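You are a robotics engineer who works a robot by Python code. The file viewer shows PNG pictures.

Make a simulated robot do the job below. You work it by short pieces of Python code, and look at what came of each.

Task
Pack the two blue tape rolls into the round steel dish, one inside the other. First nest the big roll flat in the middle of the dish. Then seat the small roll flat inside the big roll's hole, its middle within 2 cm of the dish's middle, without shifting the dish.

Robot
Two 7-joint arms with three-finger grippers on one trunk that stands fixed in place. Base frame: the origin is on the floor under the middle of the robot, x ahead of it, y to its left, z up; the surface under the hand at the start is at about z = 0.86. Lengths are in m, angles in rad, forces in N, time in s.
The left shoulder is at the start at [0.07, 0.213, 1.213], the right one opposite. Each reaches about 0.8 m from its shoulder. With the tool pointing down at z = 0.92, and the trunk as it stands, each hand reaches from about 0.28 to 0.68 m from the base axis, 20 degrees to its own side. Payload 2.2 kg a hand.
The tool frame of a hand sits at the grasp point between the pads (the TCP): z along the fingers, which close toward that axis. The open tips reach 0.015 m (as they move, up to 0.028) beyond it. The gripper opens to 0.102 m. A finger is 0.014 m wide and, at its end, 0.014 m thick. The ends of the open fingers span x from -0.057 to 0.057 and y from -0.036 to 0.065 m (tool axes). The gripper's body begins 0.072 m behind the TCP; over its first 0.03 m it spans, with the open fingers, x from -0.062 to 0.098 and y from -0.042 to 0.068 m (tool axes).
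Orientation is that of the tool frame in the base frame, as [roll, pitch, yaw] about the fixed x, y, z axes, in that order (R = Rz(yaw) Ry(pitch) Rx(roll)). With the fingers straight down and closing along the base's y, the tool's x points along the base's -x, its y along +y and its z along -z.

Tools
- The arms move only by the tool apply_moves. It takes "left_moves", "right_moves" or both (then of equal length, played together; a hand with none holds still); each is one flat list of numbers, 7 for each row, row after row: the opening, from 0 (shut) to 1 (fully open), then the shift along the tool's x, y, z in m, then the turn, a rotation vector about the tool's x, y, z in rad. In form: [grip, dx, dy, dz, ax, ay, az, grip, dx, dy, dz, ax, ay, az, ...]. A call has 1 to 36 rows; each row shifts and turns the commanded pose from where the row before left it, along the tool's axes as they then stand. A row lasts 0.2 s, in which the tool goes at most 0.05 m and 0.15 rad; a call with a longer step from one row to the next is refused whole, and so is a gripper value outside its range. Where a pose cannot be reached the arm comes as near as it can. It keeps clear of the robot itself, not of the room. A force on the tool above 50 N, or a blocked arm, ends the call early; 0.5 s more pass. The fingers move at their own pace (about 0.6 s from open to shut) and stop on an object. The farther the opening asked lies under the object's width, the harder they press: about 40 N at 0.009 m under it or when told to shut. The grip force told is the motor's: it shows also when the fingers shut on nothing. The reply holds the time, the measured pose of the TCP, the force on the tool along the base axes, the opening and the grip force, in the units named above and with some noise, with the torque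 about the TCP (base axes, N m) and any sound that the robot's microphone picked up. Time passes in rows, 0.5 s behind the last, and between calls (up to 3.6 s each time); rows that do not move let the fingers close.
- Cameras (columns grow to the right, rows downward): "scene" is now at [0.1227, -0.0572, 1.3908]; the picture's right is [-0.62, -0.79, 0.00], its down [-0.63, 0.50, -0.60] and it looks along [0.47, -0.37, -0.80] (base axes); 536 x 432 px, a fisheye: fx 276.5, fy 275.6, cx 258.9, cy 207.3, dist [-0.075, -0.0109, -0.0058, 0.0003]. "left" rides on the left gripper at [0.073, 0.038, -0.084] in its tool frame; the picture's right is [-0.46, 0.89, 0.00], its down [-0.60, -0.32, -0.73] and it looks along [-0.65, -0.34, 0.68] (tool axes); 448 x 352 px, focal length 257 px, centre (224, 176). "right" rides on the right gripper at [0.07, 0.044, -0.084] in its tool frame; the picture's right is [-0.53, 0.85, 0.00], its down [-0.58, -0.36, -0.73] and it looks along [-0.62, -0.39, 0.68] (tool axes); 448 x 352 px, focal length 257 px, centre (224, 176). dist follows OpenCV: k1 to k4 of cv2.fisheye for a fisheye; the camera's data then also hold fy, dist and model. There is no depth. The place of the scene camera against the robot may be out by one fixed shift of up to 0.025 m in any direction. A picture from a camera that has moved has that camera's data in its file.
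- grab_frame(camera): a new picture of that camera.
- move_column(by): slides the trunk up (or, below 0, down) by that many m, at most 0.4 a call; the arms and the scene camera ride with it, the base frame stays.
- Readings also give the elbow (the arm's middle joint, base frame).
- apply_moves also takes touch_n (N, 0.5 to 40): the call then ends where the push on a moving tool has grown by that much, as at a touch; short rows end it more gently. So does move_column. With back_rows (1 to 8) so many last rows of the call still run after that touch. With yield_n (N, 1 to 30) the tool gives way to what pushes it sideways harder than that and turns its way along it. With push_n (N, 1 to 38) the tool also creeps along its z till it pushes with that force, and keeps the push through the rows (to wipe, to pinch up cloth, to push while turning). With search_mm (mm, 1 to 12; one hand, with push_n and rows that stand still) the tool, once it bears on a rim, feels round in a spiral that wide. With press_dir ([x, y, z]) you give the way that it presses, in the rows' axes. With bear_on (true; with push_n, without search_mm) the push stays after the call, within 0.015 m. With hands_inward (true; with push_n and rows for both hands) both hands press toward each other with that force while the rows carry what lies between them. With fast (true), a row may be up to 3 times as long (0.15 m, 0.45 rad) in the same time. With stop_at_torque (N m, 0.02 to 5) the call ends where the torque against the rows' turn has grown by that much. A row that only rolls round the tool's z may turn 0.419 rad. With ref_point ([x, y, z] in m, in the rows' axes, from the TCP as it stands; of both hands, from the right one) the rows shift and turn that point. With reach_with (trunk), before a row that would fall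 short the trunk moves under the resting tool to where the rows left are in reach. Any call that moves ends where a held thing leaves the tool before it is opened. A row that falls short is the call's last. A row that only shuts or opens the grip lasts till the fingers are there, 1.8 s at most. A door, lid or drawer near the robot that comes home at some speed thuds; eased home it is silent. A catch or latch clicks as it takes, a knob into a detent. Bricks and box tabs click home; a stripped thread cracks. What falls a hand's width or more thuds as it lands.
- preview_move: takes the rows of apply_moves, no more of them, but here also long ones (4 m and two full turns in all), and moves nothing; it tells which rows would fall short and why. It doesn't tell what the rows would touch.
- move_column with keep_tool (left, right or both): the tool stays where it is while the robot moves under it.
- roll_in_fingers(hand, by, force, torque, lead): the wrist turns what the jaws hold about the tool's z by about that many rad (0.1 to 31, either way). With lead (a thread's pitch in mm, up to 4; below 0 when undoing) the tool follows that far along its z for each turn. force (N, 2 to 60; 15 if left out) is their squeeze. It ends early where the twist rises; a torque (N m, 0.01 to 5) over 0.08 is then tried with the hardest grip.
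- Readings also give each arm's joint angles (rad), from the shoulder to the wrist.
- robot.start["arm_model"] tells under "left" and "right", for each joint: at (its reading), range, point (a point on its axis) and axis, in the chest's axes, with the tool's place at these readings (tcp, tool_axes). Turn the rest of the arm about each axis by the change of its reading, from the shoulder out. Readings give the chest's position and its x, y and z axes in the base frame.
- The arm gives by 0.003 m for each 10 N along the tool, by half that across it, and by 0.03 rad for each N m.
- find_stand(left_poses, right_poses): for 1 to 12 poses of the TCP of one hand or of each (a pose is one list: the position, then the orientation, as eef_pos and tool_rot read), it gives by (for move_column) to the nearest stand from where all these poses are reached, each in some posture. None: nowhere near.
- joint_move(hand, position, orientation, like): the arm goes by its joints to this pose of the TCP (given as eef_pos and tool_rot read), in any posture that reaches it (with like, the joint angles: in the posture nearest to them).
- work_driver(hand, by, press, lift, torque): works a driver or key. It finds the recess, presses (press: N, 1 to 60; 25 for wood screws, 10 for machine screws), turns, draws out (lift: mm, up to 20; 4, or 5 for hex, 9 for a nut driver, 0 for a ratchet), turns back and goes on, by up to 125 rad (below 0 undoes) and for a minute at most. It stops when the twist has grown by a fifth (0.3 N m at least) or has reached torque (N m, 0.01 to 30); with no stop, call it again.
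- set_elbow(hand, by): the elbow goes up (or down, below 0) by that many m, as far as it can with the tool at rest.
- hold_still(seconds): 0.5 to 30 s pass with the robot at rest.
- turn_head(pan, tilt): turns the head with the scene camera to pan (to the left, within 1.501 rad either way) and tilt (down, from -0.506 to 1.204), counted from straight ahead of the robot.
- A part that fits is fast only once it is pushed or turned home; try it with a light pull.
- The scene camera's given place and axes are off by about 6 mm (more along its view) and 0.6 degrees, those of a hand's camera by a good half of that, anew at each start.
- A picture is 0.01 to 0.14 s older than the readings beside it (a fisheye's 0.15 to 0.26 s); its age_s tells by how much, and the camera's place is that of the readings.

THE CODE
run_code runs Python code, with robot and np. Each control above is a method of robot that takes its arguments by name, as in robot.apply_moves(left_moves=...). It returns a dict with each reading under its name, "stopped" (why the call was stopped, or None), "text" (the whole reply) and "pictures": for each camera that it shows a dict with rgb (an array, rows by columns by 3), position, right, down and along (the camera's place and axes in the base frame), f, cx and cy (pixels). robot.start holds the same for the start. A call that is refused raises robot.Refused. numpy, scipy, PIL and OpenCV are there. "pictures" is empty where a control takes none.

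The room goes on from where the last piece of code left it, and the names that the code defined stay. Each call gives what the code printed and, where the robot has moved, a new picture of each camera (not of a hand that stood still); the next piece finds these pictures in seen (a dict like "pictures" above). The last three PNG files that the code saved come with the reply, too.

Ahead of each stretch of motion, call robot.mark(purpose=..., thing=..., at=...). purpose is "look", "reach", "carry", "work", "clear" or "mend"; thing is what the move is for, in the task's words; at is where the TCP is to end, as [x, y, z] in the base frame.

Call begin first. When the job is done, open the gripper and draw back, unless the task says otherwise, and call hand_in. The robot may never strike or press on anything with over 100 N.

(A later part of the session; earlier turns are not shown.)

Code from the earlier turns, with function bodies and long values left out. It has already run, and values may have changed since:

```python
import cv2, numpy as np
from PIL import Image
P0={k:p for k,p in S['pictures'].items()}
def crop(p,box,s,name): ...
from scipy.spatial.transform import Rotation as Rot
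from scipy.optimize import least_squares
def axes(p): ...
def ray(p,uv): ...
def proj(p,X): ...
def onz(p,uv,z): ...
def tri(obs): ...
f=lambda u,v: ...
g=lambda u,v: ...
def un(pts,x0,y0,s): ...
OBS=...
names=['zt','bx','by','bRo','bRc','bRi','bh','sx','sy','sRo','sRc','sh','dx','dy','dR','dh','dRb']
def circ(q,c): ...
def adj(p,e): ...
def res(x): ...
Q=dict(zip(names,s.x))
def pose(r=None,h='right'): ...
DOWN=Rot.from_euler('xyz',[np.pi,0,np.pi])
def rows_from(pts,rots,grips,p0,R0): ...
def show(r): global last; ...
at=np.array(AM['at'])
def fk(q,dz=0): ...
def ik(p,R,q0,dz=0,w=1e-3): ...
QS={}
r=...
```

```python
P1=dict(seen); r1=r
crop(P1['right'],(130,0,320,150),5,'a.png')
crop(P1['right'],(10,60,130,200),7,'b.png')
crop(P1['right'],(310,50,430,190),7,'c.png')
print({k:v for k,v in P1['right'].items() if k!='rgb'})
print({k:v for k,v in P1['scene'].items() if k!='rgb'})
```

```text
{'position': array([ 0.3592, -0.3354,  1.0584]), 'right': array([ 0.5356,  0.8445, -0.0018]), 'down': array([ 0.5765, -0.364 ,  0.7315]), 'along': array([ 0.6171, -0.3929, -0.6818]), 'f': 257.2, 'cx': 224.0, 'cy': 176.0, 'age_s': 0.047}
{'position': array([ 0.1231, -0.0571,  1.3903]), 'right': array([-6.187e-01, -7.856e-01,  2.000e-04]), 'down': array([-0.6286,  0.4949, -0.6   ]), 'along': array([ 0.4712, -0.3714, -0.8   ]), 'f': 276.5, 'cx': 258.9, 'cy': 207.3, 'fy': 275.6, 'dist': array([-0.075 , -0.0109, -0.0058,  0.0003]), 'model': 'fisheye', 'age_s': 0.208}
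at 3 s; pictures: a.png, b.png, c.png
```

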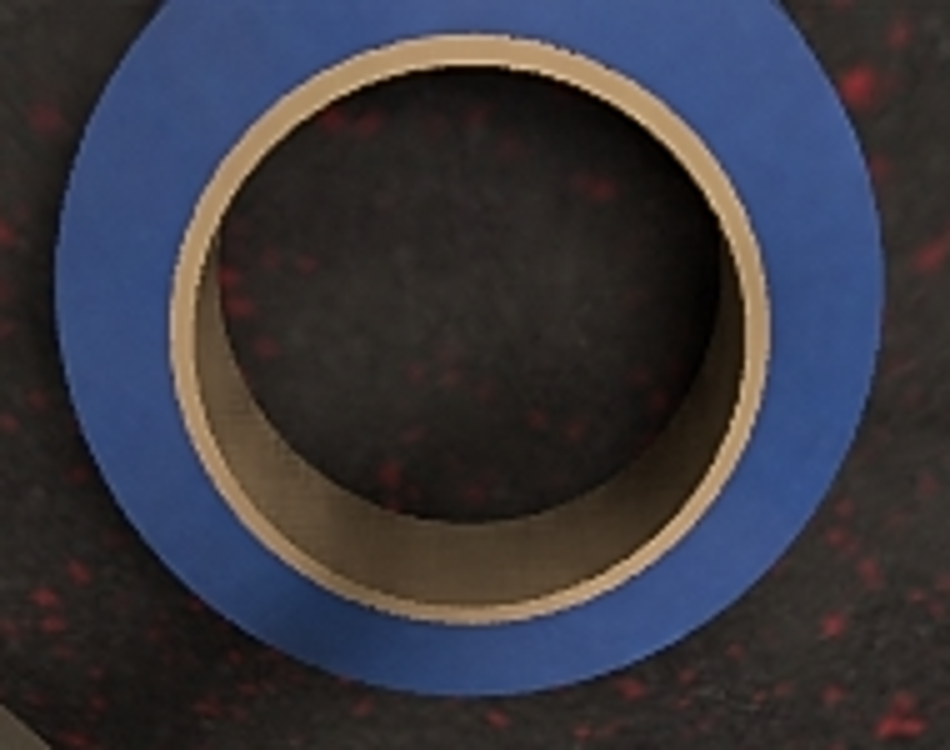

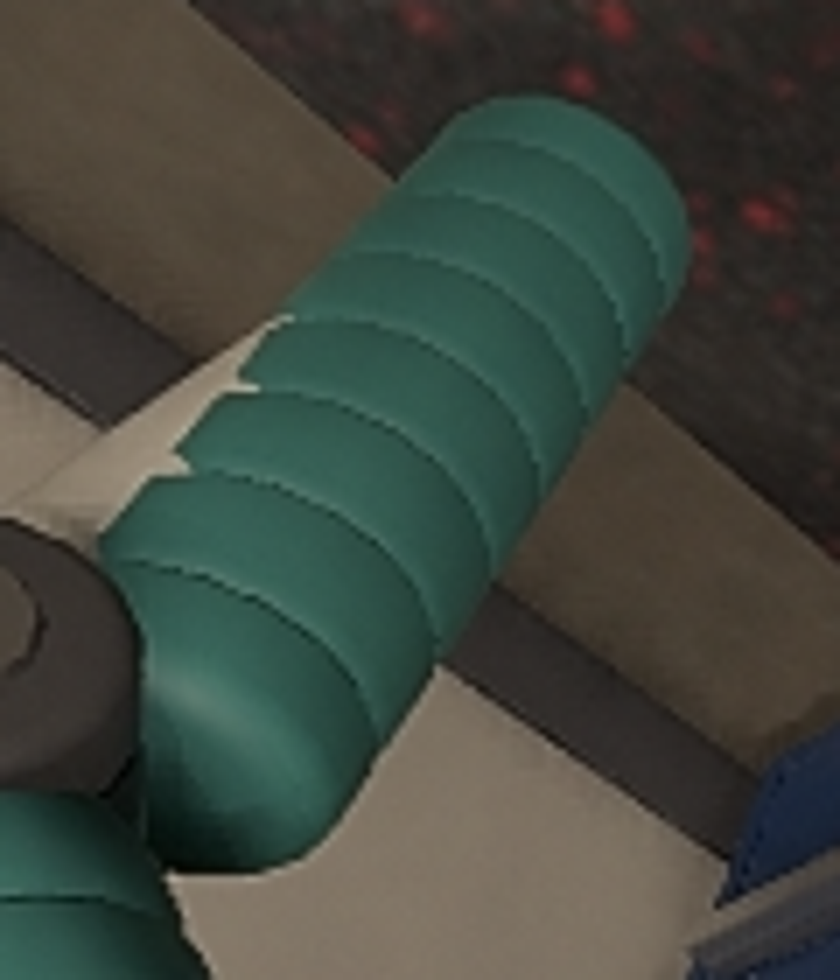

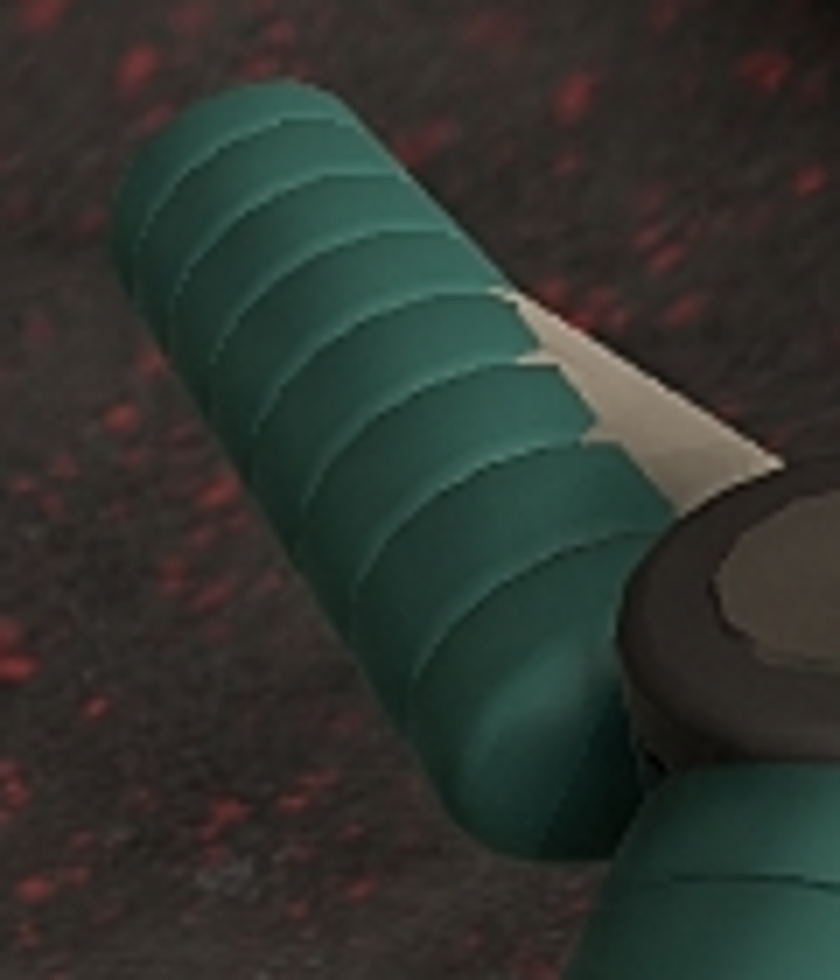

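```python
crop(P1['right'],(200,195,250,300),9,'a.png')
PIC={'scene':P0['scene'],'left':P0['left'],'right':P0['right'],'r1':P1['right']}
MOUNT={'scene':0,'right':1,'left':2,'r1':1}
OBS+=[
('r1','bto',un([(160,5),(85,130),(55,280),(80,430),(160,565),(300,665),(470,696),(630,668),(770,570),(855,440),(885,290),(860,140),(780,5)],130,0,5)),
('r1','bti',un([(194,330),(220,215),(300,120),(390,77),(470,67),(560,80),(650,130),(720,220),(746,330),(725,440),(660,530),(570,588),(470,606),(370,588),(280,530),(215,440)],130,0,5)),
('r1','bbi',un([(220,280),(245,385),(310,468),(390,511),(470,523),(560,508),(640,462),(700,375)],130,0,5)),
]
# finger silhouettes: (picture, finger angle in tool, gap, points)
FS=[('r1',330,.1002,un([(440,130),(392,185),(340,250),(295,308),(680,285),(625,372),(560,470),(495,575),(440,660),(385,742)],10,60,7)),
    ('r1',90,.1002,un([(360,115),(420,190),(490,272),(125,275),(185,378),(260,495),(340,630),(400,725)],310,50,7))]
TP={'r1':pose(r1)}
def camadj(k,e):
    p=dict(PIC[k]); A=axes(p).T
    R=Rot.from_rotvec(A@e[3:]).as_matrix()
    p['position']=p['position']+A@e[:3]
    for n in('right','down','along'): p[n]=R@p[n]
    return p
sig=np.array([.012]*3+[.008]*3+([.003]*3+[.005]*3)*2)
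def finres(C,rf=.007):
    r=[]
    for k,a,gap,pts in FS:
        p,R=TP[k]; o=R.inv().apply(C[k]['position']-p); d=R.inv().apply(ray(C[k],pts))
        c=(gap/2+.007)*np.array([np.cos(np.radians(a)),np.sin(np.radians(a))])
        d2=d[:,:2]/np.linalg.norm(d[:,:2],axis=1,keepdims=True); v=c-o[:2]
        r+=list(np.abs(v[0]*d2[:,1]-v[1]*d2[:,0])-rf)
    return np.array(r)
def res(x,wf=1):
    q=dict(zip(names,x)); e=x[len(names):]
    C={k:camadj(k,e[6*MOUNT[k]:6*MOUNT[k]+6]) for k in PIC}
    r=[]
    for k,c,pts in OBS:
        cx,cy,z,R=circ(q,c); X=onz(C[k],pts,z)
        r+=list((np.hypot(X[:,0]-cx,X[:,1]-cy)-R)/(.001 if k in('scene','left','right') else .0004))
    return np.r_[r,wf*finres(C)/.0005,e/sig,(q['zt']-.86)/.005]
for wf in (0,1):
    s=least_squares(res,np.r_[[Q[n] for n in names],np.zeros(18)],x_scale=.01,args=(wf,))
    sd=np.sqrt(np.diag(np.linalg.inv(s.jac.T@s.jac)))
    print({n:(round(v,4),round(d,4)) for n,v,d in zip(names,s.x.tolist(),sd.tolist())})
    E=s.x[len(names):].reshape(3,6);print(E.round(4),np.sqrt(np.mean(s.fun**2)))
    print((finres({k:camadj(k,E[MOUNT[k]]) for k in PIC})*1000).round(1))
```

```text
{'zt': (0.8612, 0.0023), 'bx': (0.4296, 0.0024), 'by': (-0.3804, 0.0025), 'bRo': (0.0562, 0.0003), 'bRc': (0.0396, 0.0003), 'bRi': (0.0377, 0.0003), 'bh': (0.0245, 0.0003), 'sx': (0.6158, 0.0027), 'sy': (-0.1931, 0.0024), 'sRo': (0.032, 0.0002), 'sRc': (0.0193, 0.0002), 'sh': (0.0167, 0.0005), 'dx': (0.4669, 0.0024), 'dy': (-0.1771, 0.0023), 'dR': (0.0765, 0.0004), 'dh': (0.0324, 0.0008), 'dRb': (0.0638, 0.0004)}
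[[ 0.017   0.0052 -0.0098 -0.0019 -0.0023 -0.012 ]
 [-0.001   0.0014  0.0011  0.0052  0.0057  0.0035]
 [ 0.0021 -0.0013  0.0001 -0.0001 -0.0061  0.0034]] 0.6875523511237708
[ 4.8  4.8  4.7  4.6 -5.2 -5.4 -5.7 -5.8 -5.9 -6.1  0.8  0.7  0.7 -0.4
 -0.5 -0.8 -0.9 -1.1]
{'zt': (0.8617, 0.0023), 'bx': (0.4345, 0.0006), 'by': (-0.3798, 0.0004), 'bRo': (0.0561, 0.0003), 'bRc': (0.0395, 0.0003), 'bRi': (0.0376, 0.0002), 'bh': (0.0244, 0.0003), 'sx': (0.6202, 0.0015), 'sy': (-0.1925, 0.0008), 'sRo': (0.0319, 0.0002), 'sRc': (0.0193, 0.0002), 'sh': (0.0167, 0.0005), 'dx': (0.4714, 0.0011), 'dy': (-0.1768, 0.0007), 'dR': (0.0763, 0.0004), 'dh': (0.0324, 0.0008), 'dRb': (0.0637, 0.0004)}
[[ 0.0148  0.0024 -0.0068 -0.0015 -0.004  -0.0132]
 [ 0.0021  0.0043  0.0042  0.0063  0.0063  0.003 ]
 [ 0.0033  0.0005  0.0023 -0.0018 -0.0034  0.0022]] 0.7589563354355398
[-0.5 -0.5 -0.6 -0.7 -0.  -0.2 -0.5 -0.6 -0.7 -0.9 -0.5 -0.6 -0.6 -0.2
 -0.2 -0.5 -0.6 -0.7]
at 3 s; pictures: a.png
```

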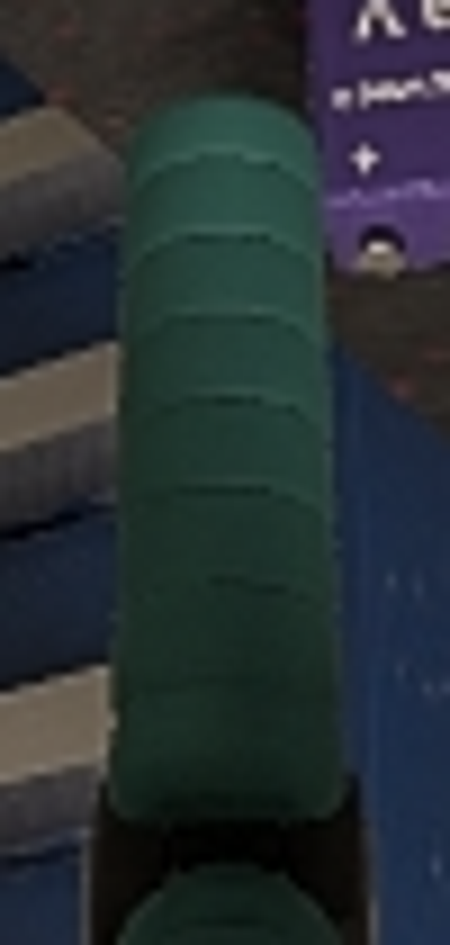

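```python
Q=dict(zip(names,s.x))
def mj(t): return t*t*(3-2*t)
def go(tgt,n,grip,R=DOWN,**kw):
    p,R0=pose(); tgt=np.array(tgt,float)
    ts=[mj((i+1)/n) for i in range(n)]
    rv=(R0.inv()*R).as_rotvec()
    rows=rows_from([p+(tgt-p)*t for t in ts],[R0*Rot.from_rotvec(rv*t) for t in ts],[grip]*n,p,R0)
    r=robot.apply_moves(right_moves=rows,**kw); show(r); return r
robot.mark(purpose="reach",thing="big blue tape roll",at=[0.4338,-0.380,0.898])
r2=go([0.4338,-0.380,0.898],8,0.27)
```

```text
{'stopped': None, 'time': 4.9, 'right_eef_pos': [0.4339, -0.3799, 0.9112], 'right_tool_rot': [-3.128, 0.005, 3.138], 'right_force': [-0.8, 0.9, 26.2], 'right_moment': [-0.32, 0.55, 0.05], 'right_finger_gap': 0.0254, 'right_gripper_force': 0.1, 'right_joint angles': [0.86, 1.208, -0.979, 1.772, -1.826, 1.539, -2.644], 'right_elbow': [0.1764, -0.4856, 1.1394]}
at 5 s; pictures: scene, right, left
```

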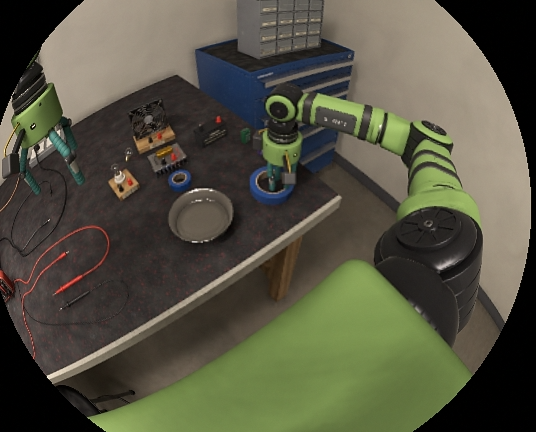

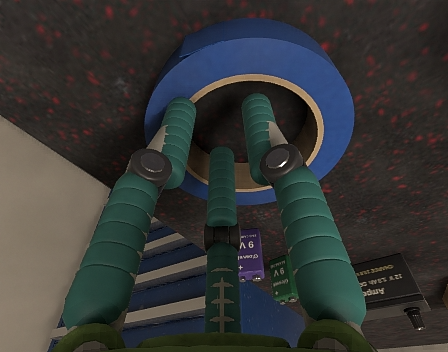

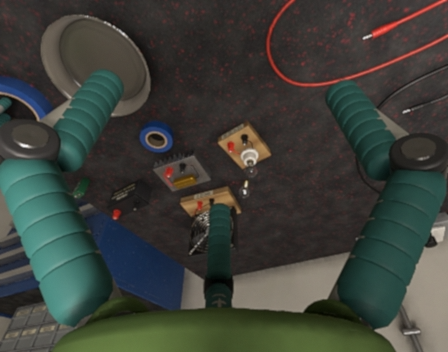

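```python
P2=dict(seen)
print(r2['text'])
crop(P2['right'],(130,10,370,220),4,'a.png')
crop(P2['scene'],(235,140,315,220),12,'b.png')
crop(P1['scene'],(235,140,315,220),12,'c.png')
```

```text
time: 4.9
left_eef_pos: [0.4731, 0.0308, 1.1822]
left_tool_rot: [-3.14, 0.003, -3.141]
left_force: [0.7, -0.6, 0.6]
left_moment: [-0.01, -0.01, 0.03]
left_finger_gap: 0.0999
left_gripper_force: 0.0
left_joint angles: [1.925, 0.265, -1.471, 1.391, -1.26, 1.813, -1.96]
left_elbow: [0.3509, 0.2651, 1.3168]
right_eef_pos: [0.4339, -0.3799, 0.9112]
right_tool_rot: [-3.128, 0.005, 3.138]
right_force: [-0.8, 0.9, 26.2]
right_moment: [-0.32, 0.55, 0.05]
right_finger_gap: 0.0254
right_gripper_force: 0.1
right_joint angles: [0.86, 1.208, -0.979, 1.772, -1.826, 1.539, -2.644]
right_elbow: [0.1764, -0.4856, 1.1394]
right joints allow a turn about the tool's z of: [5.934, -0.349]
trunk travel left (down, up): [-0.75, 0.19]
chest position: [-0.0025, 0.0018, 1.2125]
chest axes: [[1.0, 0.0, 0.0028], [0.0, 1.0, -0.0024], [-0.0028, 0.0024, 1.0]]
head pan, tilt: [-0.667, 0.927]
at 5 s; pictures: a.png, b.png, c.png
```

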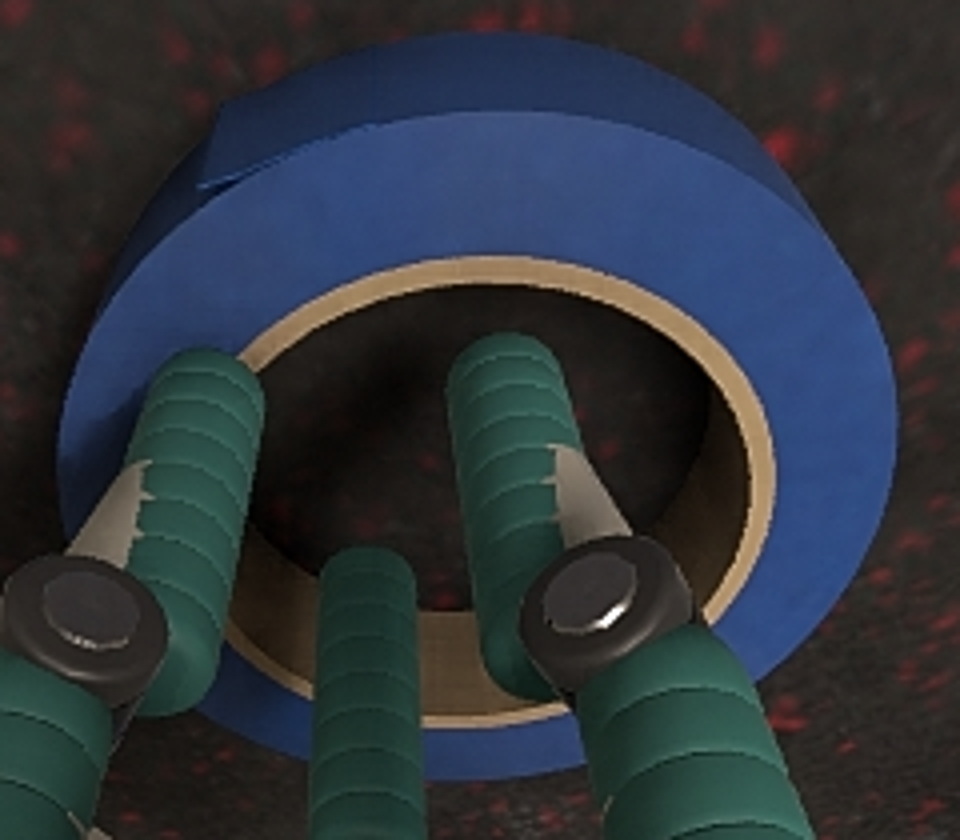

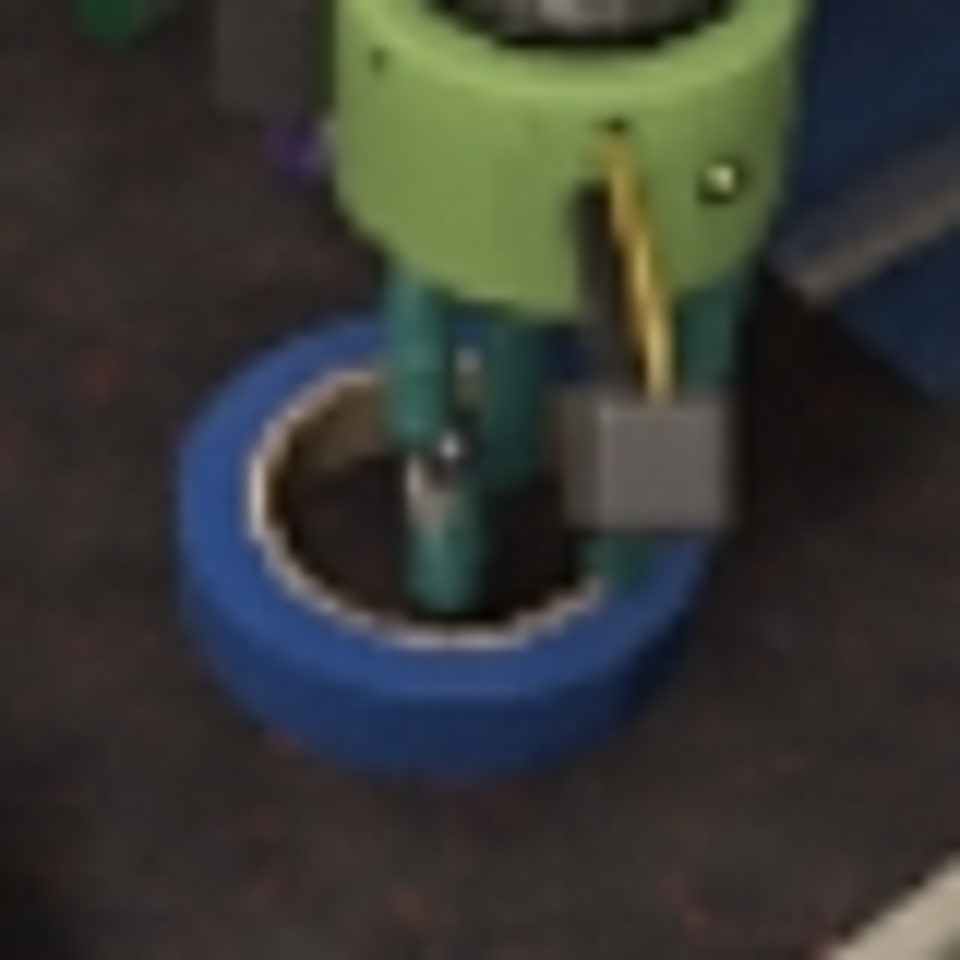

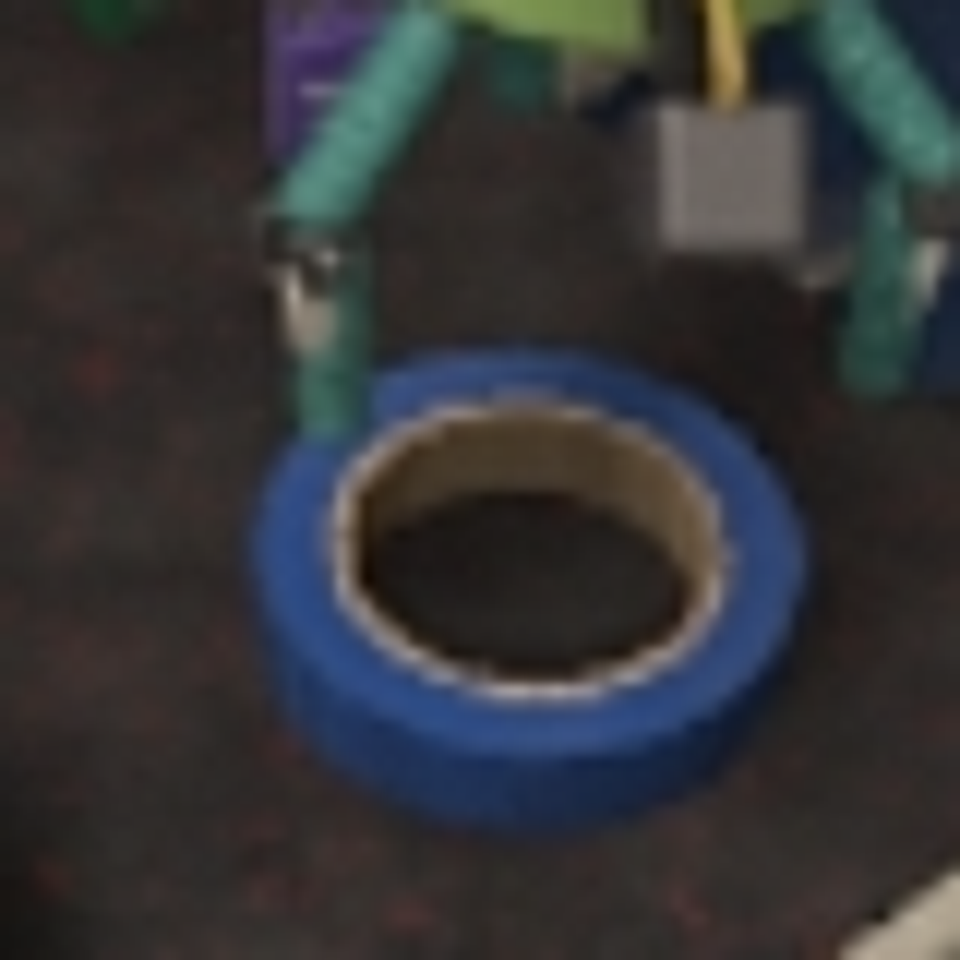

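```python
PIC['r2']=P2['right'];MOUNT['r2']=1;TP['r2']=pose(r2)
FS+=[('r1',210,.1002,un([(122,200),(117,400),(112,600),(110,780),(322,180),(330,350),(338,550),(345,740)],200,195,9)),
('r2',330,.0254,un([(155,385),(138,425),(126,455),(264,420),(252,490),(238,570),(224,650)],130,10,4)),
('r2',90,.0254,un([(447,400),(458,480),(471,570),(483,650),(560,370),(572,415),(582,450)],130,10,4)),
('r2',210,.0254,un([(319,590),(315,680),(311,780),(416,590),(420,680),(425,780)],130,10,4))]
OBS+=[('r2','cto',un([(57,450),(90,335),(160,243),(300,152),(400,121),(500,111),(620,124),(740,168),(830,245),(885,340),(899,420),(885,520),(830,620),(770,680),(560,769),(480,780),(260,748)],130,10,4)),
('r2','cti',un([(270,362),(340,316),(420,291),(490,284),(580,295),(660,332),(720,390),(749,470),(738,545),(705,608),(540,706),(460,716),(290,672)],130,10,4)),
('r2','cbo',un([(380,45),(490,31),(600,48),(700,100),(770,165)],130,10,4))]
names2=names+['cx','cy','rf','ro']
_circ=circ
def circ(q,c):
    if c[0]=='c':
        _,_,z,R=_circ(q,'b'+c[1:]); return q['cx'],q['cy'],z,R
    return _circ(q,c)
def finres(C,rf=.007,ro=0):
    r=[]
    for k,a,gap,pts in FS:
        p,R=TP[k]; o=R.inv().apply(C[k]['position']-p); d=R.inv().apply(ray(C[k],pts))
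        c=(gap/2+.007+ro)*np.array([np.cos(np.radians(a)),np.sin(np.radians(a))])
        d2=d[:,:2]/np.linalg.norm(d[:,:2],axis=1,keepdims=True); v=c-o[:2]
        r+=list(np.abs(v[0]*d2[:,1]-v[1]*d2[:,0])-rf)
    return np.array(r)
def res(x):
    q=dict(zip(names2,x)); e=x[len(names2):]
    C={k:camadj(k,e[6*MOUNT[k]:6*MOUNT[k]+6]) for k in PIC}
    r=[]
    for k,c,pts in OBS:
        cx,cy,z,R=circ(q,c); X=onz(C[k],pts,z)
        r+=list((np.hypot(X[:,0]-cx,X[:,1]-cy)-R)/(.001 if k in('scene','left','right') else .0004))
    return np.r_[r,finres(C,q['rf'],q['ro'])/.0003,e/sig,(q['zt']-.86)/.005]
s=least_squares(res,np.r_[[Q[n] for n in names],.45,-.37,.007,0,E.ravel()],x_scale=.01)
sd=np.sqrt(np.diag(np.linalg.inv(s.jac.T@s.jac)))
print({n:(round(v,4),round(d,4)) for n,v,d in zip(names2,s.x.tolist(),sd.tolist())})
Q=dict(zip(names2,s.x));E=s.x[len(names2):].reshape(3,6);print(E.round(4),np.sqrt(np.mean(s.fun**2)))
print((finres({k:camadj(k,E[MOUNT[k]]) for k in PIC},Q['rf'],Q['ro'])*1000).round(1))
```

```text
{'zt': (0.8629, 0.0022), 'bx': (0.4321, 0.0003), 'by': (-0.38, 0.0003), 'bRo': (0.0558, 0.0002), 'bRc': (0.0394, 0.0002), 'bRi': (0.0375, 0.0001), 'bh': (0.0243, 0.0003), 'sx': (0.6133, 0.0009), 'sy': (-0.1905, 0.0006), 'sRo': (0.0317, 0.0002), 'sRc': (0.0191, 0.0002), 'sh': (0.0171, 0.0005), 'dx': (0.466, 0.0008), 'dy': (-0.1765, 0.0007), 'dR': (0.076, 0.0003), 'dh': (0.0321, 0.0008), 'dRb': (0.0634, 0.0004), 'cx': (0.4537, 0.0004), 'cy': (-0.3742, 0.0002), 'rf': (0.0068, 0.0), 'ro': (0.0013, 0.0001)}
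[[ 0.0181  0.0033 -0.0078 -0.0022 -0.0055 -0.0256]
 [-0.0004  0.0033  0.0027  0.0055  0.0178 -0.0105]
 [ 0.001  -0.0017  0.0007  0.0035 -0.0035 -0.002 ]] 1.0895211835515468
[ 0.3  0.3  0.2  0.1 -0.4 -0.5 -0.8 -0.9 -1.1 -1.3 -0.5 -0.7 -0.7  1.1
  1.   0.7  0.6  0.4  0.5  0.4  0.4  0.2  0.2  0.2  0.2  0.1 -0.9 -0.3
  0.1  0.8  0.4  0.1 -0.3  0.3 -0.1 -0.5 -0.9  0.1  0.2  0.4 -0.7 -0.8
 -0.9  1.   1.   1. ]
at 5 s; pictures: none, as the robot has not moved
```

```python
CMD=[np.array([0.4338,-0.380,0.898]),DOWN]
def play(pts,grips,rots=None,**kw):
    pts=[np.array(p,float) for p in pts]
    if np.isscalar(grips): grips=[grips]*len(pts)
    rots=rots or [CMD[1]]*len(pts)
    r=robot.apply_moves(right_moves=rows_from(pts,rots,grips,CMD[0],CMD[1]),**kw)
    CMD[0]=pts[-1];CMD[1]=rots[-1]; show(r); print('cmd',CMD[0].round(4),'meas-cmd',(np.array(r['right_eef_pos'])-CMD[0]).round(4)); return r
robot.mark(purpose="mend",thing="big blue tape roll",at=[0.453,-0.374,0.921])
r3=play([(0.4338,-0.380,0.908),(0.4338,-0.380,0.919),(0.438,-0.3787,0.923),(0.448,-0.3755,0.923),(0.453,-0.374,0.921)],0.27)
```

```text
{'stopped': None, 'time': 6.3, 'right_eef_pos': [0.4512, -0.3756, 0.9219], 'right_tool_rot': [-3.139, -0.001, 3.139], 'right_force': [0.3, 0.8, 0.2], 'right_moment': [0.03, -0.01, 0.0], 'right_finger_gap': 0.0254, 'right_gripper_force': 0.0, 'right_joint angles': [0.929, 1.166, -1.004, 1.724, -1.812, 1.574, -2.651], 'right_elbow': [0.1925, -0.4811, 1.141]}
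cmd [ 0.453 -0.374  0.921] meas-cmd [-0.0018 -0.0016  0.0009]
at 6 s; pictures: scene, right
```

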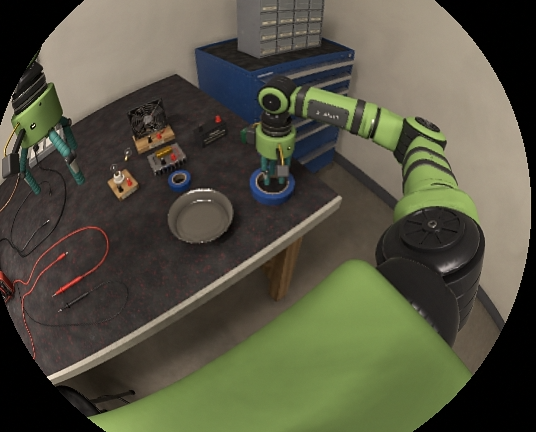

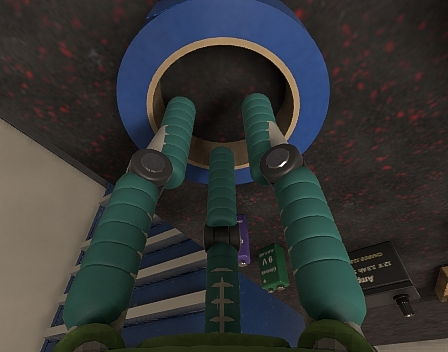

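```python
P3=dict(seen);PIC['r3']=P3['right'];MOUNT['r3']=1;TP['r3']=pose(r3)
X=onz(camadj('r3',E[1]),[(153,105),(294,105),(223,44.5),(200,163),(240,165)],Q['zt']+Q['bh'])
c=least_squares(lambda c:np.hypot(X[:,0]-c[0],X[:,1]-c[1])-c[2],[.45,-.37,.037]).x;print('hole',c.round(4))
off=c[:2]-pose()[0][:2];print('off',off.round(4)); assert np.linalg.norm(off)<.006
robot.mark(purpose="reach",thing="big blue tape roll",at=[c[0],c[1],0.898])
xy=CMD[0][:2]+off*.7
r4=play([(*xy,0.916),(*xy,0.908),(*xy,0.901),(*xy,0.898),(*xy,0.898),(*xy,0.898),(*xy,0.898)],[.27,.27,.27,.27,.27,.27,.56])
print(r4['text'])
```

```text
hole [ 0.4523 -0.3748  0.0374]
off [0.0011 0.0008]
{'stopped': None, 'time': 8.0, 'right_eef_pos': [0.4531, -0.375, 0.899], 'right_tool_rot': [-3.139, -0.001, 3.139], 'right_force': [-0.6, -0.4, -0.9], 'right_mean force': [0.29, 0.1, -0.34], 'right_moment': [-0.03, -0.03, -0.02], 'right_finger_gap': 0.0539, 'right_gripper_force': 0.1, 'right_joint angles': [0.895, 1.147, -1.023, 1.695, -1.841, 1.524, -2.66], 'right_elbow': [0.1957, -0.4779, 1.1331]}
cmd [ 0.4538 -0.3734  0.898 ] meas-cmd [-0.0007 -0.0016  0.001 ]
time: 8.0
left_eef_pos: [0.4758, 0.028, 1.1813]
left_tool_rot: [3.139, 0.001, -3.141]
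left_force: [-1.4, -0.4, 0.5]
left_mean force: [0.11, 0.07, 0.03]
left_moment: [-0.02, -0.04, 0.0]
left_finger_gap: 0.0999
left_gripper_force: 0.1
left_joint angles: [1.925, 0.265, -1.471, 1.391, -1.26, 1.813, -1.96]
left_elbow: [0.3509, 0.2651, 1.3168]
right_eef_pos: [0.4531, -0.375, 0.899]
right_tool_rot: [-3.139, -0.001, 3.139]
right_force: [-0.6, -0.4, -0.9]
right_mean force: [0.29, 0.1, -0.34]
right_moment: [-0.03, -0.03, -0.02]
right_finger_gap: 0.0539
right_gripper_force: 0.1
right_joint angles: [0.895, 1.147, -1.023, 1.695, -1.841, 1.524, -2.66]
right_elbow: [0.1957, -0.4779, 1.1331]
right joints allow a turn about the tool's z of: [5.76, -0.349]
trunk travel left (down, up): [-0.75, 0.19]
chest position: [0.0002, 0.0001, 1.2133]
chest axes: [[1.0, 0.0, -0.0002], [0.0, 1.0, 0.0001], [0.0002, -0.0001, 1.0]]
head pan, tilt: [-0.667, 0.927]
at 8 s; pictures: scene, right
```

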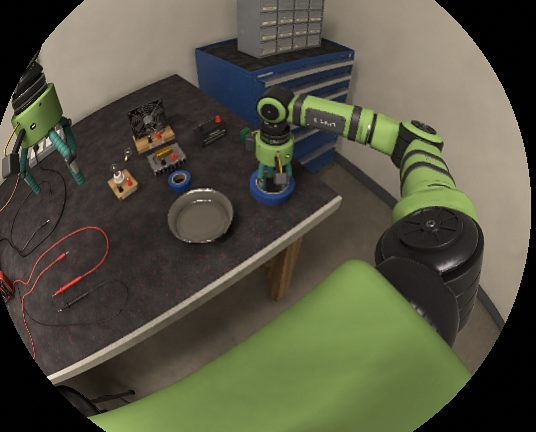

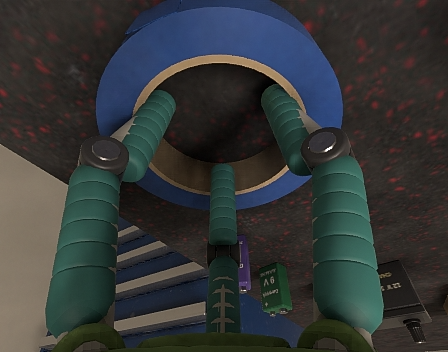

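```python
P4=dict(seen);PIC['r4']=P4['right'];MOUNT['r4']=1;TP['r4']=pose(r4)
def overlay(k,gap,box,s,name,tip=.026,circs=(),e=None):
    C=camadj(k,E[1] if e is None else e);p,R=TP[k]
    im=np.array(Image.fromarray(PIC[k]['rgb'].astype(np.uint8)).crop(box).resize(((box[2]-box[0])*s,(box[3]-box[1])*s),Image.BICUBIC))
    t=np.linspace(0,2*np.pi,60)
    def dr(X,col): cv2.polylines(im,[((proj(C,X)+.5-box[:2])*s).astype(np.int32)],True,col,1)
    if gap is not None:
      for a in (90,210,330):
        c=(gap/2+.007)*np.array([np.cos(np.radians(a)),np.sin(np.radians(a))])
        for z in (tip-.003,tip-.02,tip-.04):
            dr(p+R.apply(np.c_[c[0]+.007*np.cos(t),c[1]+.007*np.sin(t),np.full(60,z)]),(255,255,0))
    for x,y,z,r in circs: dr(np.c_[x+r*np.cos(t),y+r*np.sin(t),np.full(60,z)],(255,0,0))
    Image.fromarray(im).save(name)
overlay('r4',.0539,(70,0,380,280),4,'a.png',circs=[(.4523,-.3748,.887,.0375)])
crop(P4['right'],(70,0,380,280),4,'b.png')
overlay('r3',.0254,(70,0,380,280),4,'c.png',circs=[(.4523,-.3748,.887,.0375)])
```

```text
at 8 s; pictures: a.png, b.png, c.png
```

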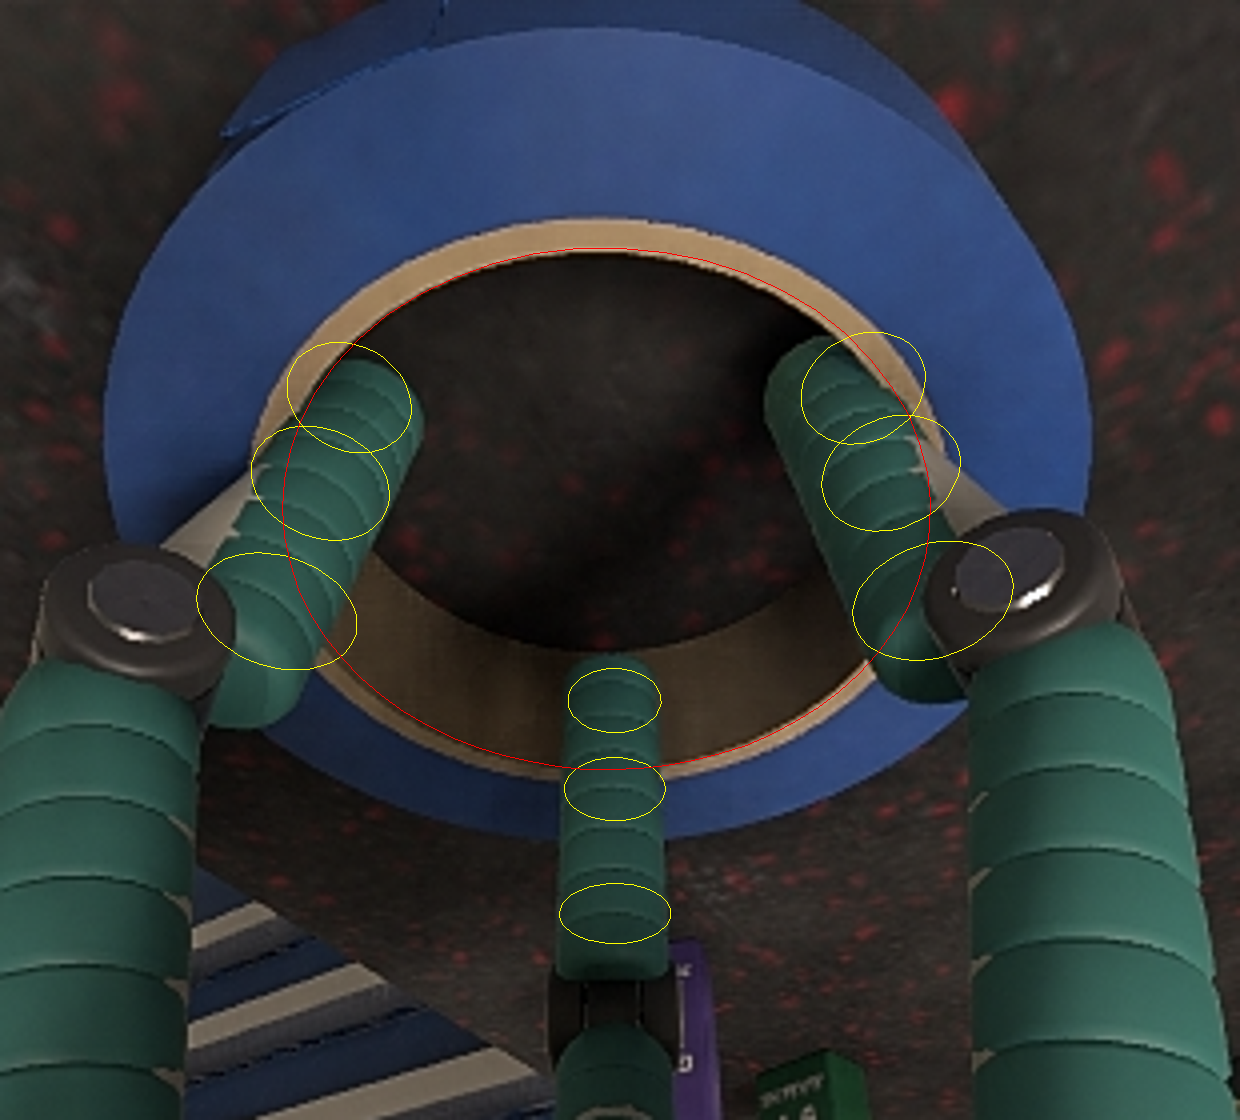

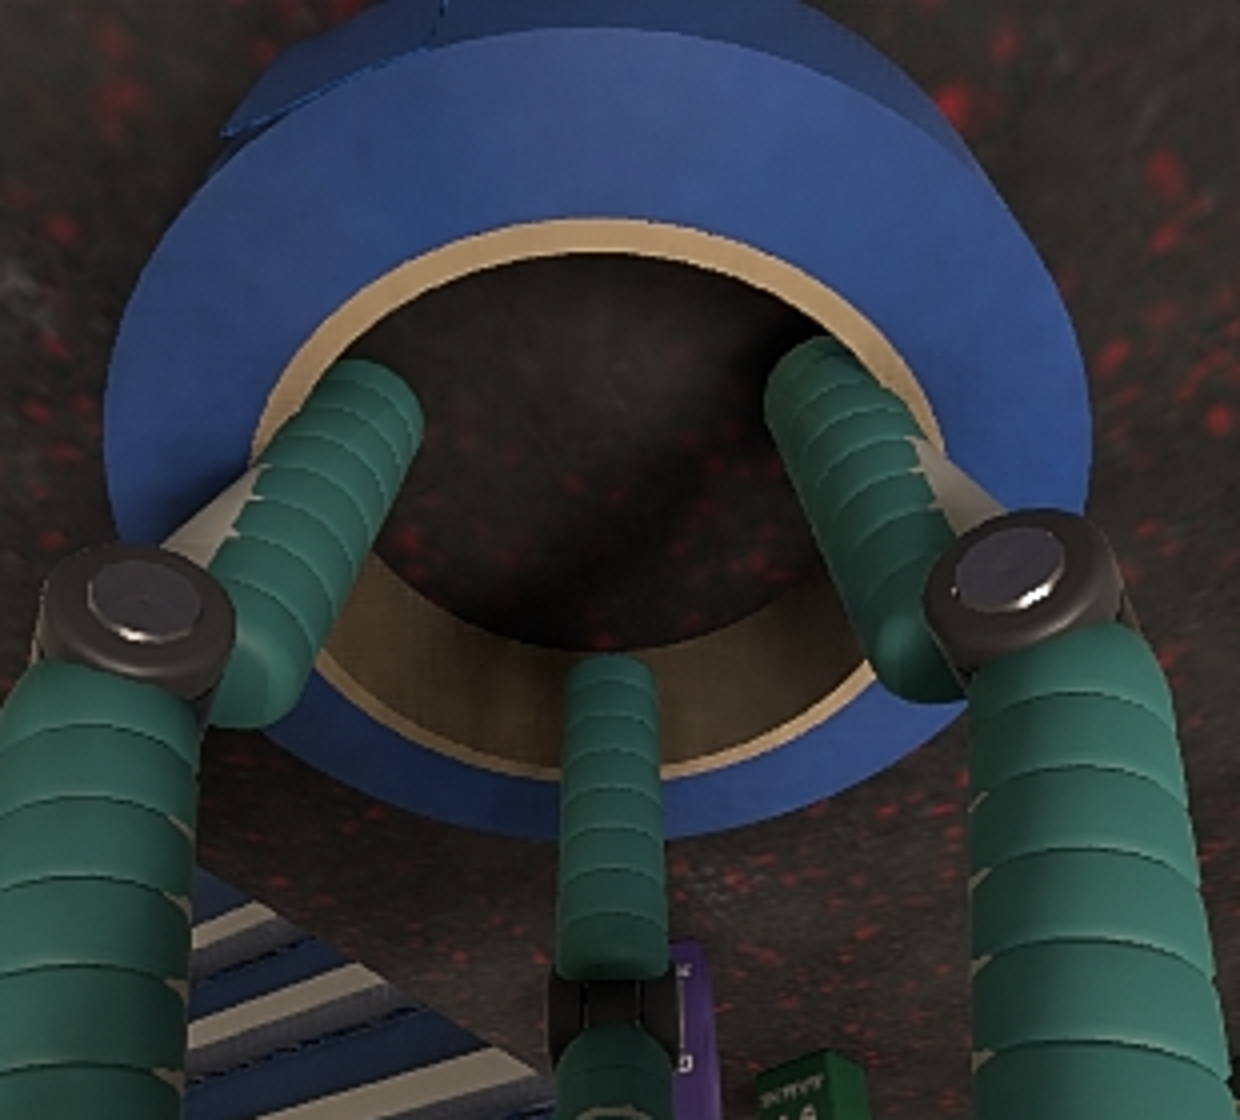

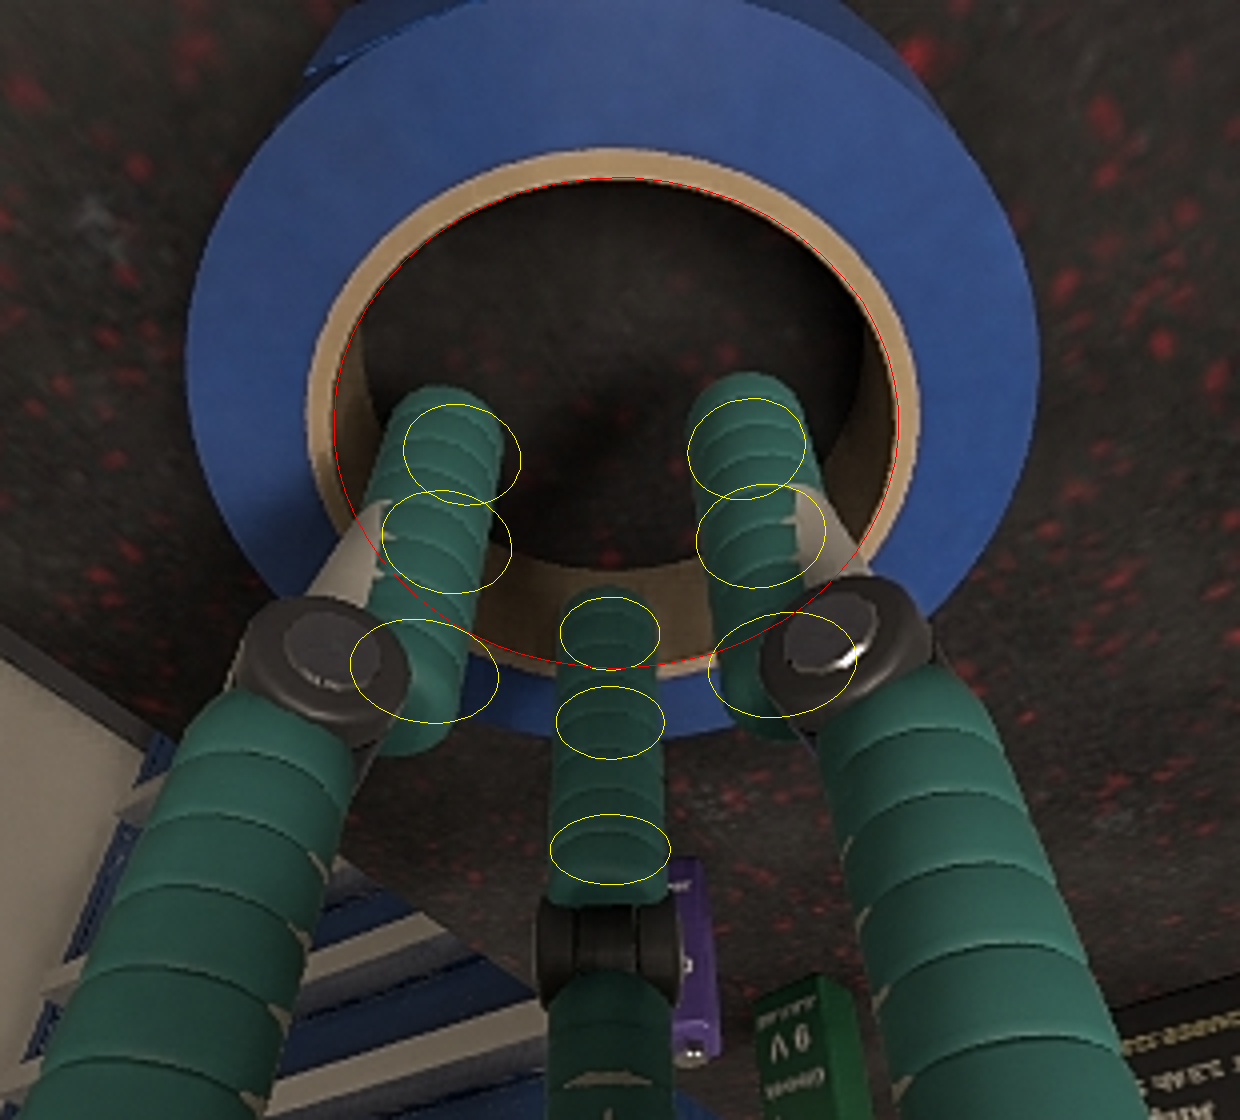

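```python
robot.mark(purpose="carry",thing="big blue tape roll",at=[0.466,-0.1765,0.902])
r5=play([(*xy,0.900),(*xy,0.905),(*xy,0.910),(*xy,0.913)],.56)
```

```text
{'stopped': None, 'time': 9.2, 'right_eef_pos': [0.4528, -0.375, 0.9128], 'right_tool_rot': [-3.139, 0.001, 3.141], 'right_force': [0.0, 0.5, 0.1], 'right_moment': [-0.01, 0.03, 0.03], 'right_finger_gap': 0.0539, 'right_gripper_force': 0.2, 'right_joint angles': [0.916, 1.157, -1.009, 1.716, -1.824, 1.557, -2.653], 'right_elbow': [0.1944, -0.4803, 1.1391]}
cmd [ 0.4538 -0.3734  0.913 ] meas-cmd [-0.001  -0.0016 -0.0002]
at 9 s; pictures: scene, right
```

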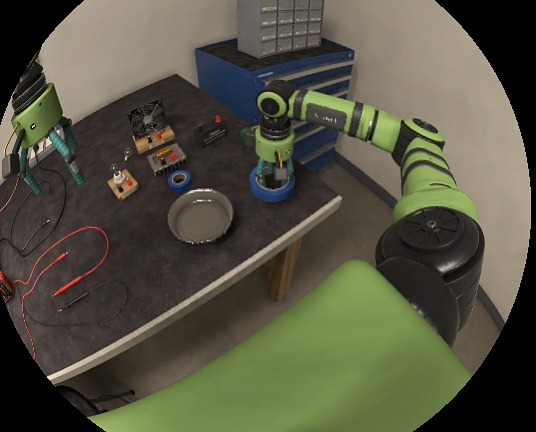

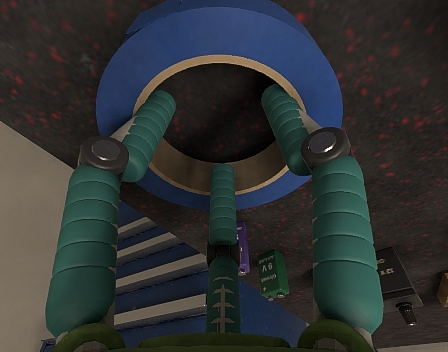

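```python
P5=dict(seen)
def blue(p):
    a=p['rgb'].astype(float); return (a[...,2]>1.35*a[...,0]+5)&(a[...,2]>1.25*a[...,1])
for P in (P4,P5):
    m=blue(P['right']); print(np.where(m[100:105].all(0))[0][[0,-1]], np.where(m[40:215,200:205].all(1))[0][[-1]]+40, np.where(m[0:100,220:225].all(1))[0][[-1]])
from scipy.interpolate import CubicSpline
def spline(way,n,ease=True):
    way=np.array(way,float); d=np.r_[0,np.cumsum(np.linalg.norm(np.diff(way,axis=0),axis=1))]
    from scipy.interpolate import PchipInterpolator
    cs=PchipInterpolator(d,way); 
    return [cs(d[-1]*(mj((i+1)/n) if ease else (i+1)/n)) for i in range(n)]
pts=spline([CMD[0],(0.4545,-0.365,0.938),(0.457,-0.325,0.957),(0.464,-0.215,0.957),(0.467,-0.1755,0.944)],14)
print(np.round(pts,3))
print(robot.preview_move(right_moves=rows_from(pts,[DOWN]*14,[.56]*14,*CMD))['text'])
r6=play(pts,.56)
```

```text
[ 96 342] [208] [53]
[ 96 342] [208] [53]
[[ 0.454 -0.373  0.917]
 [ 0.454 -0.371  0.926]
 [ 0.454 -0.365  0.938]
 [ 0.455 -0.352  0.949]
 [ 0.457 -0.331  0.957]
 [ 0.458 -0.309  0.957]
 [ 0.459 -0.285  0.957]
 [ 0.461 -0.261  0.957]
 [ 0.462 -0.238  0.957]
 [ 0.464 -0.217  0.957]
 [ 0.465 -0.2    0.954]
 [ 0.466 -0.187  0.949]
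 [ 0.467 -0.179  0.945]
 [ 0.467 -0.176  0.944]]
every row is in reach
{'stopped': None, 'time': 12.8, 'right_eef_pos': [0.4659, -0.1767, 0.9433], 'right_tool_rot': [-3.141, -0.001, 3.141], 'right_force': [0.4, 0.4, -1.1], 'right_moment': [0.0, 0.0, 0.02], 'right_finger_gap': 0.0539, 'right_gripper_force': 0.0, 'right_joint angles': [1.072, 0.707, -1.093, 1.822, -1.906, 1.789, -2.152], 'right_elbow': [0.2933, -0.3941, 1.1067]}
cmd [ 0.467  -0.1755  0.944 ] meas-cmd [-0.0011 -0.0012 -0.0007]
at 13 s; pictures: scene, right
```

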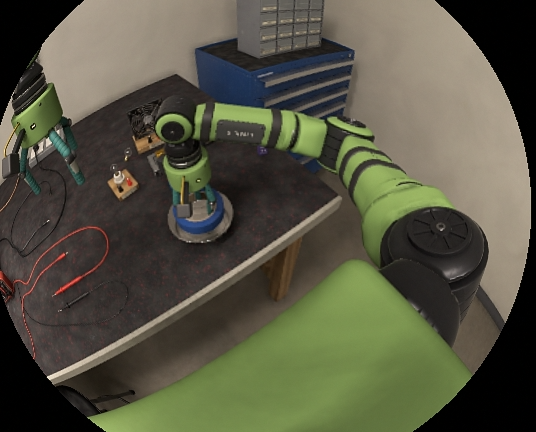

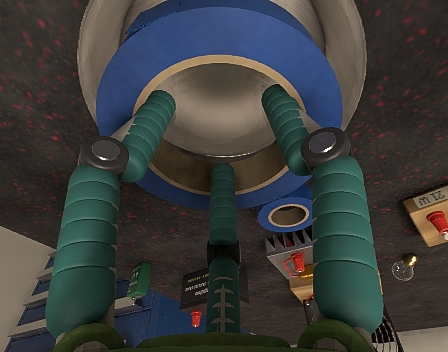

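```python
P6=dict(seen);PIC['r6']=P6['right'];MOUNT['r6']=1;TP['r6']=pose(r6)
L6=robot.grab_frame(camera='left')['pictures']['left']
overlay('r6',None,(60,0,390,240),4,'a.png',circs=[(Q['dx'],Q['dy'],Q['zt']+Q['dh'],Q['dR']),(Q['dx'],Q['dy'],Q['zt']+.003,Q['dRb']),(Q['sx'],Q['sy'],Q['zt']+Q['sh'],Q['sRo'])])
crop(L6,(0,0,200,170),5,'b.png')
crop(P6['right'],(245,185,325,245),12,'c.png')
```

```text
at 13 s; pictures: a.png, b.png, c.png
```

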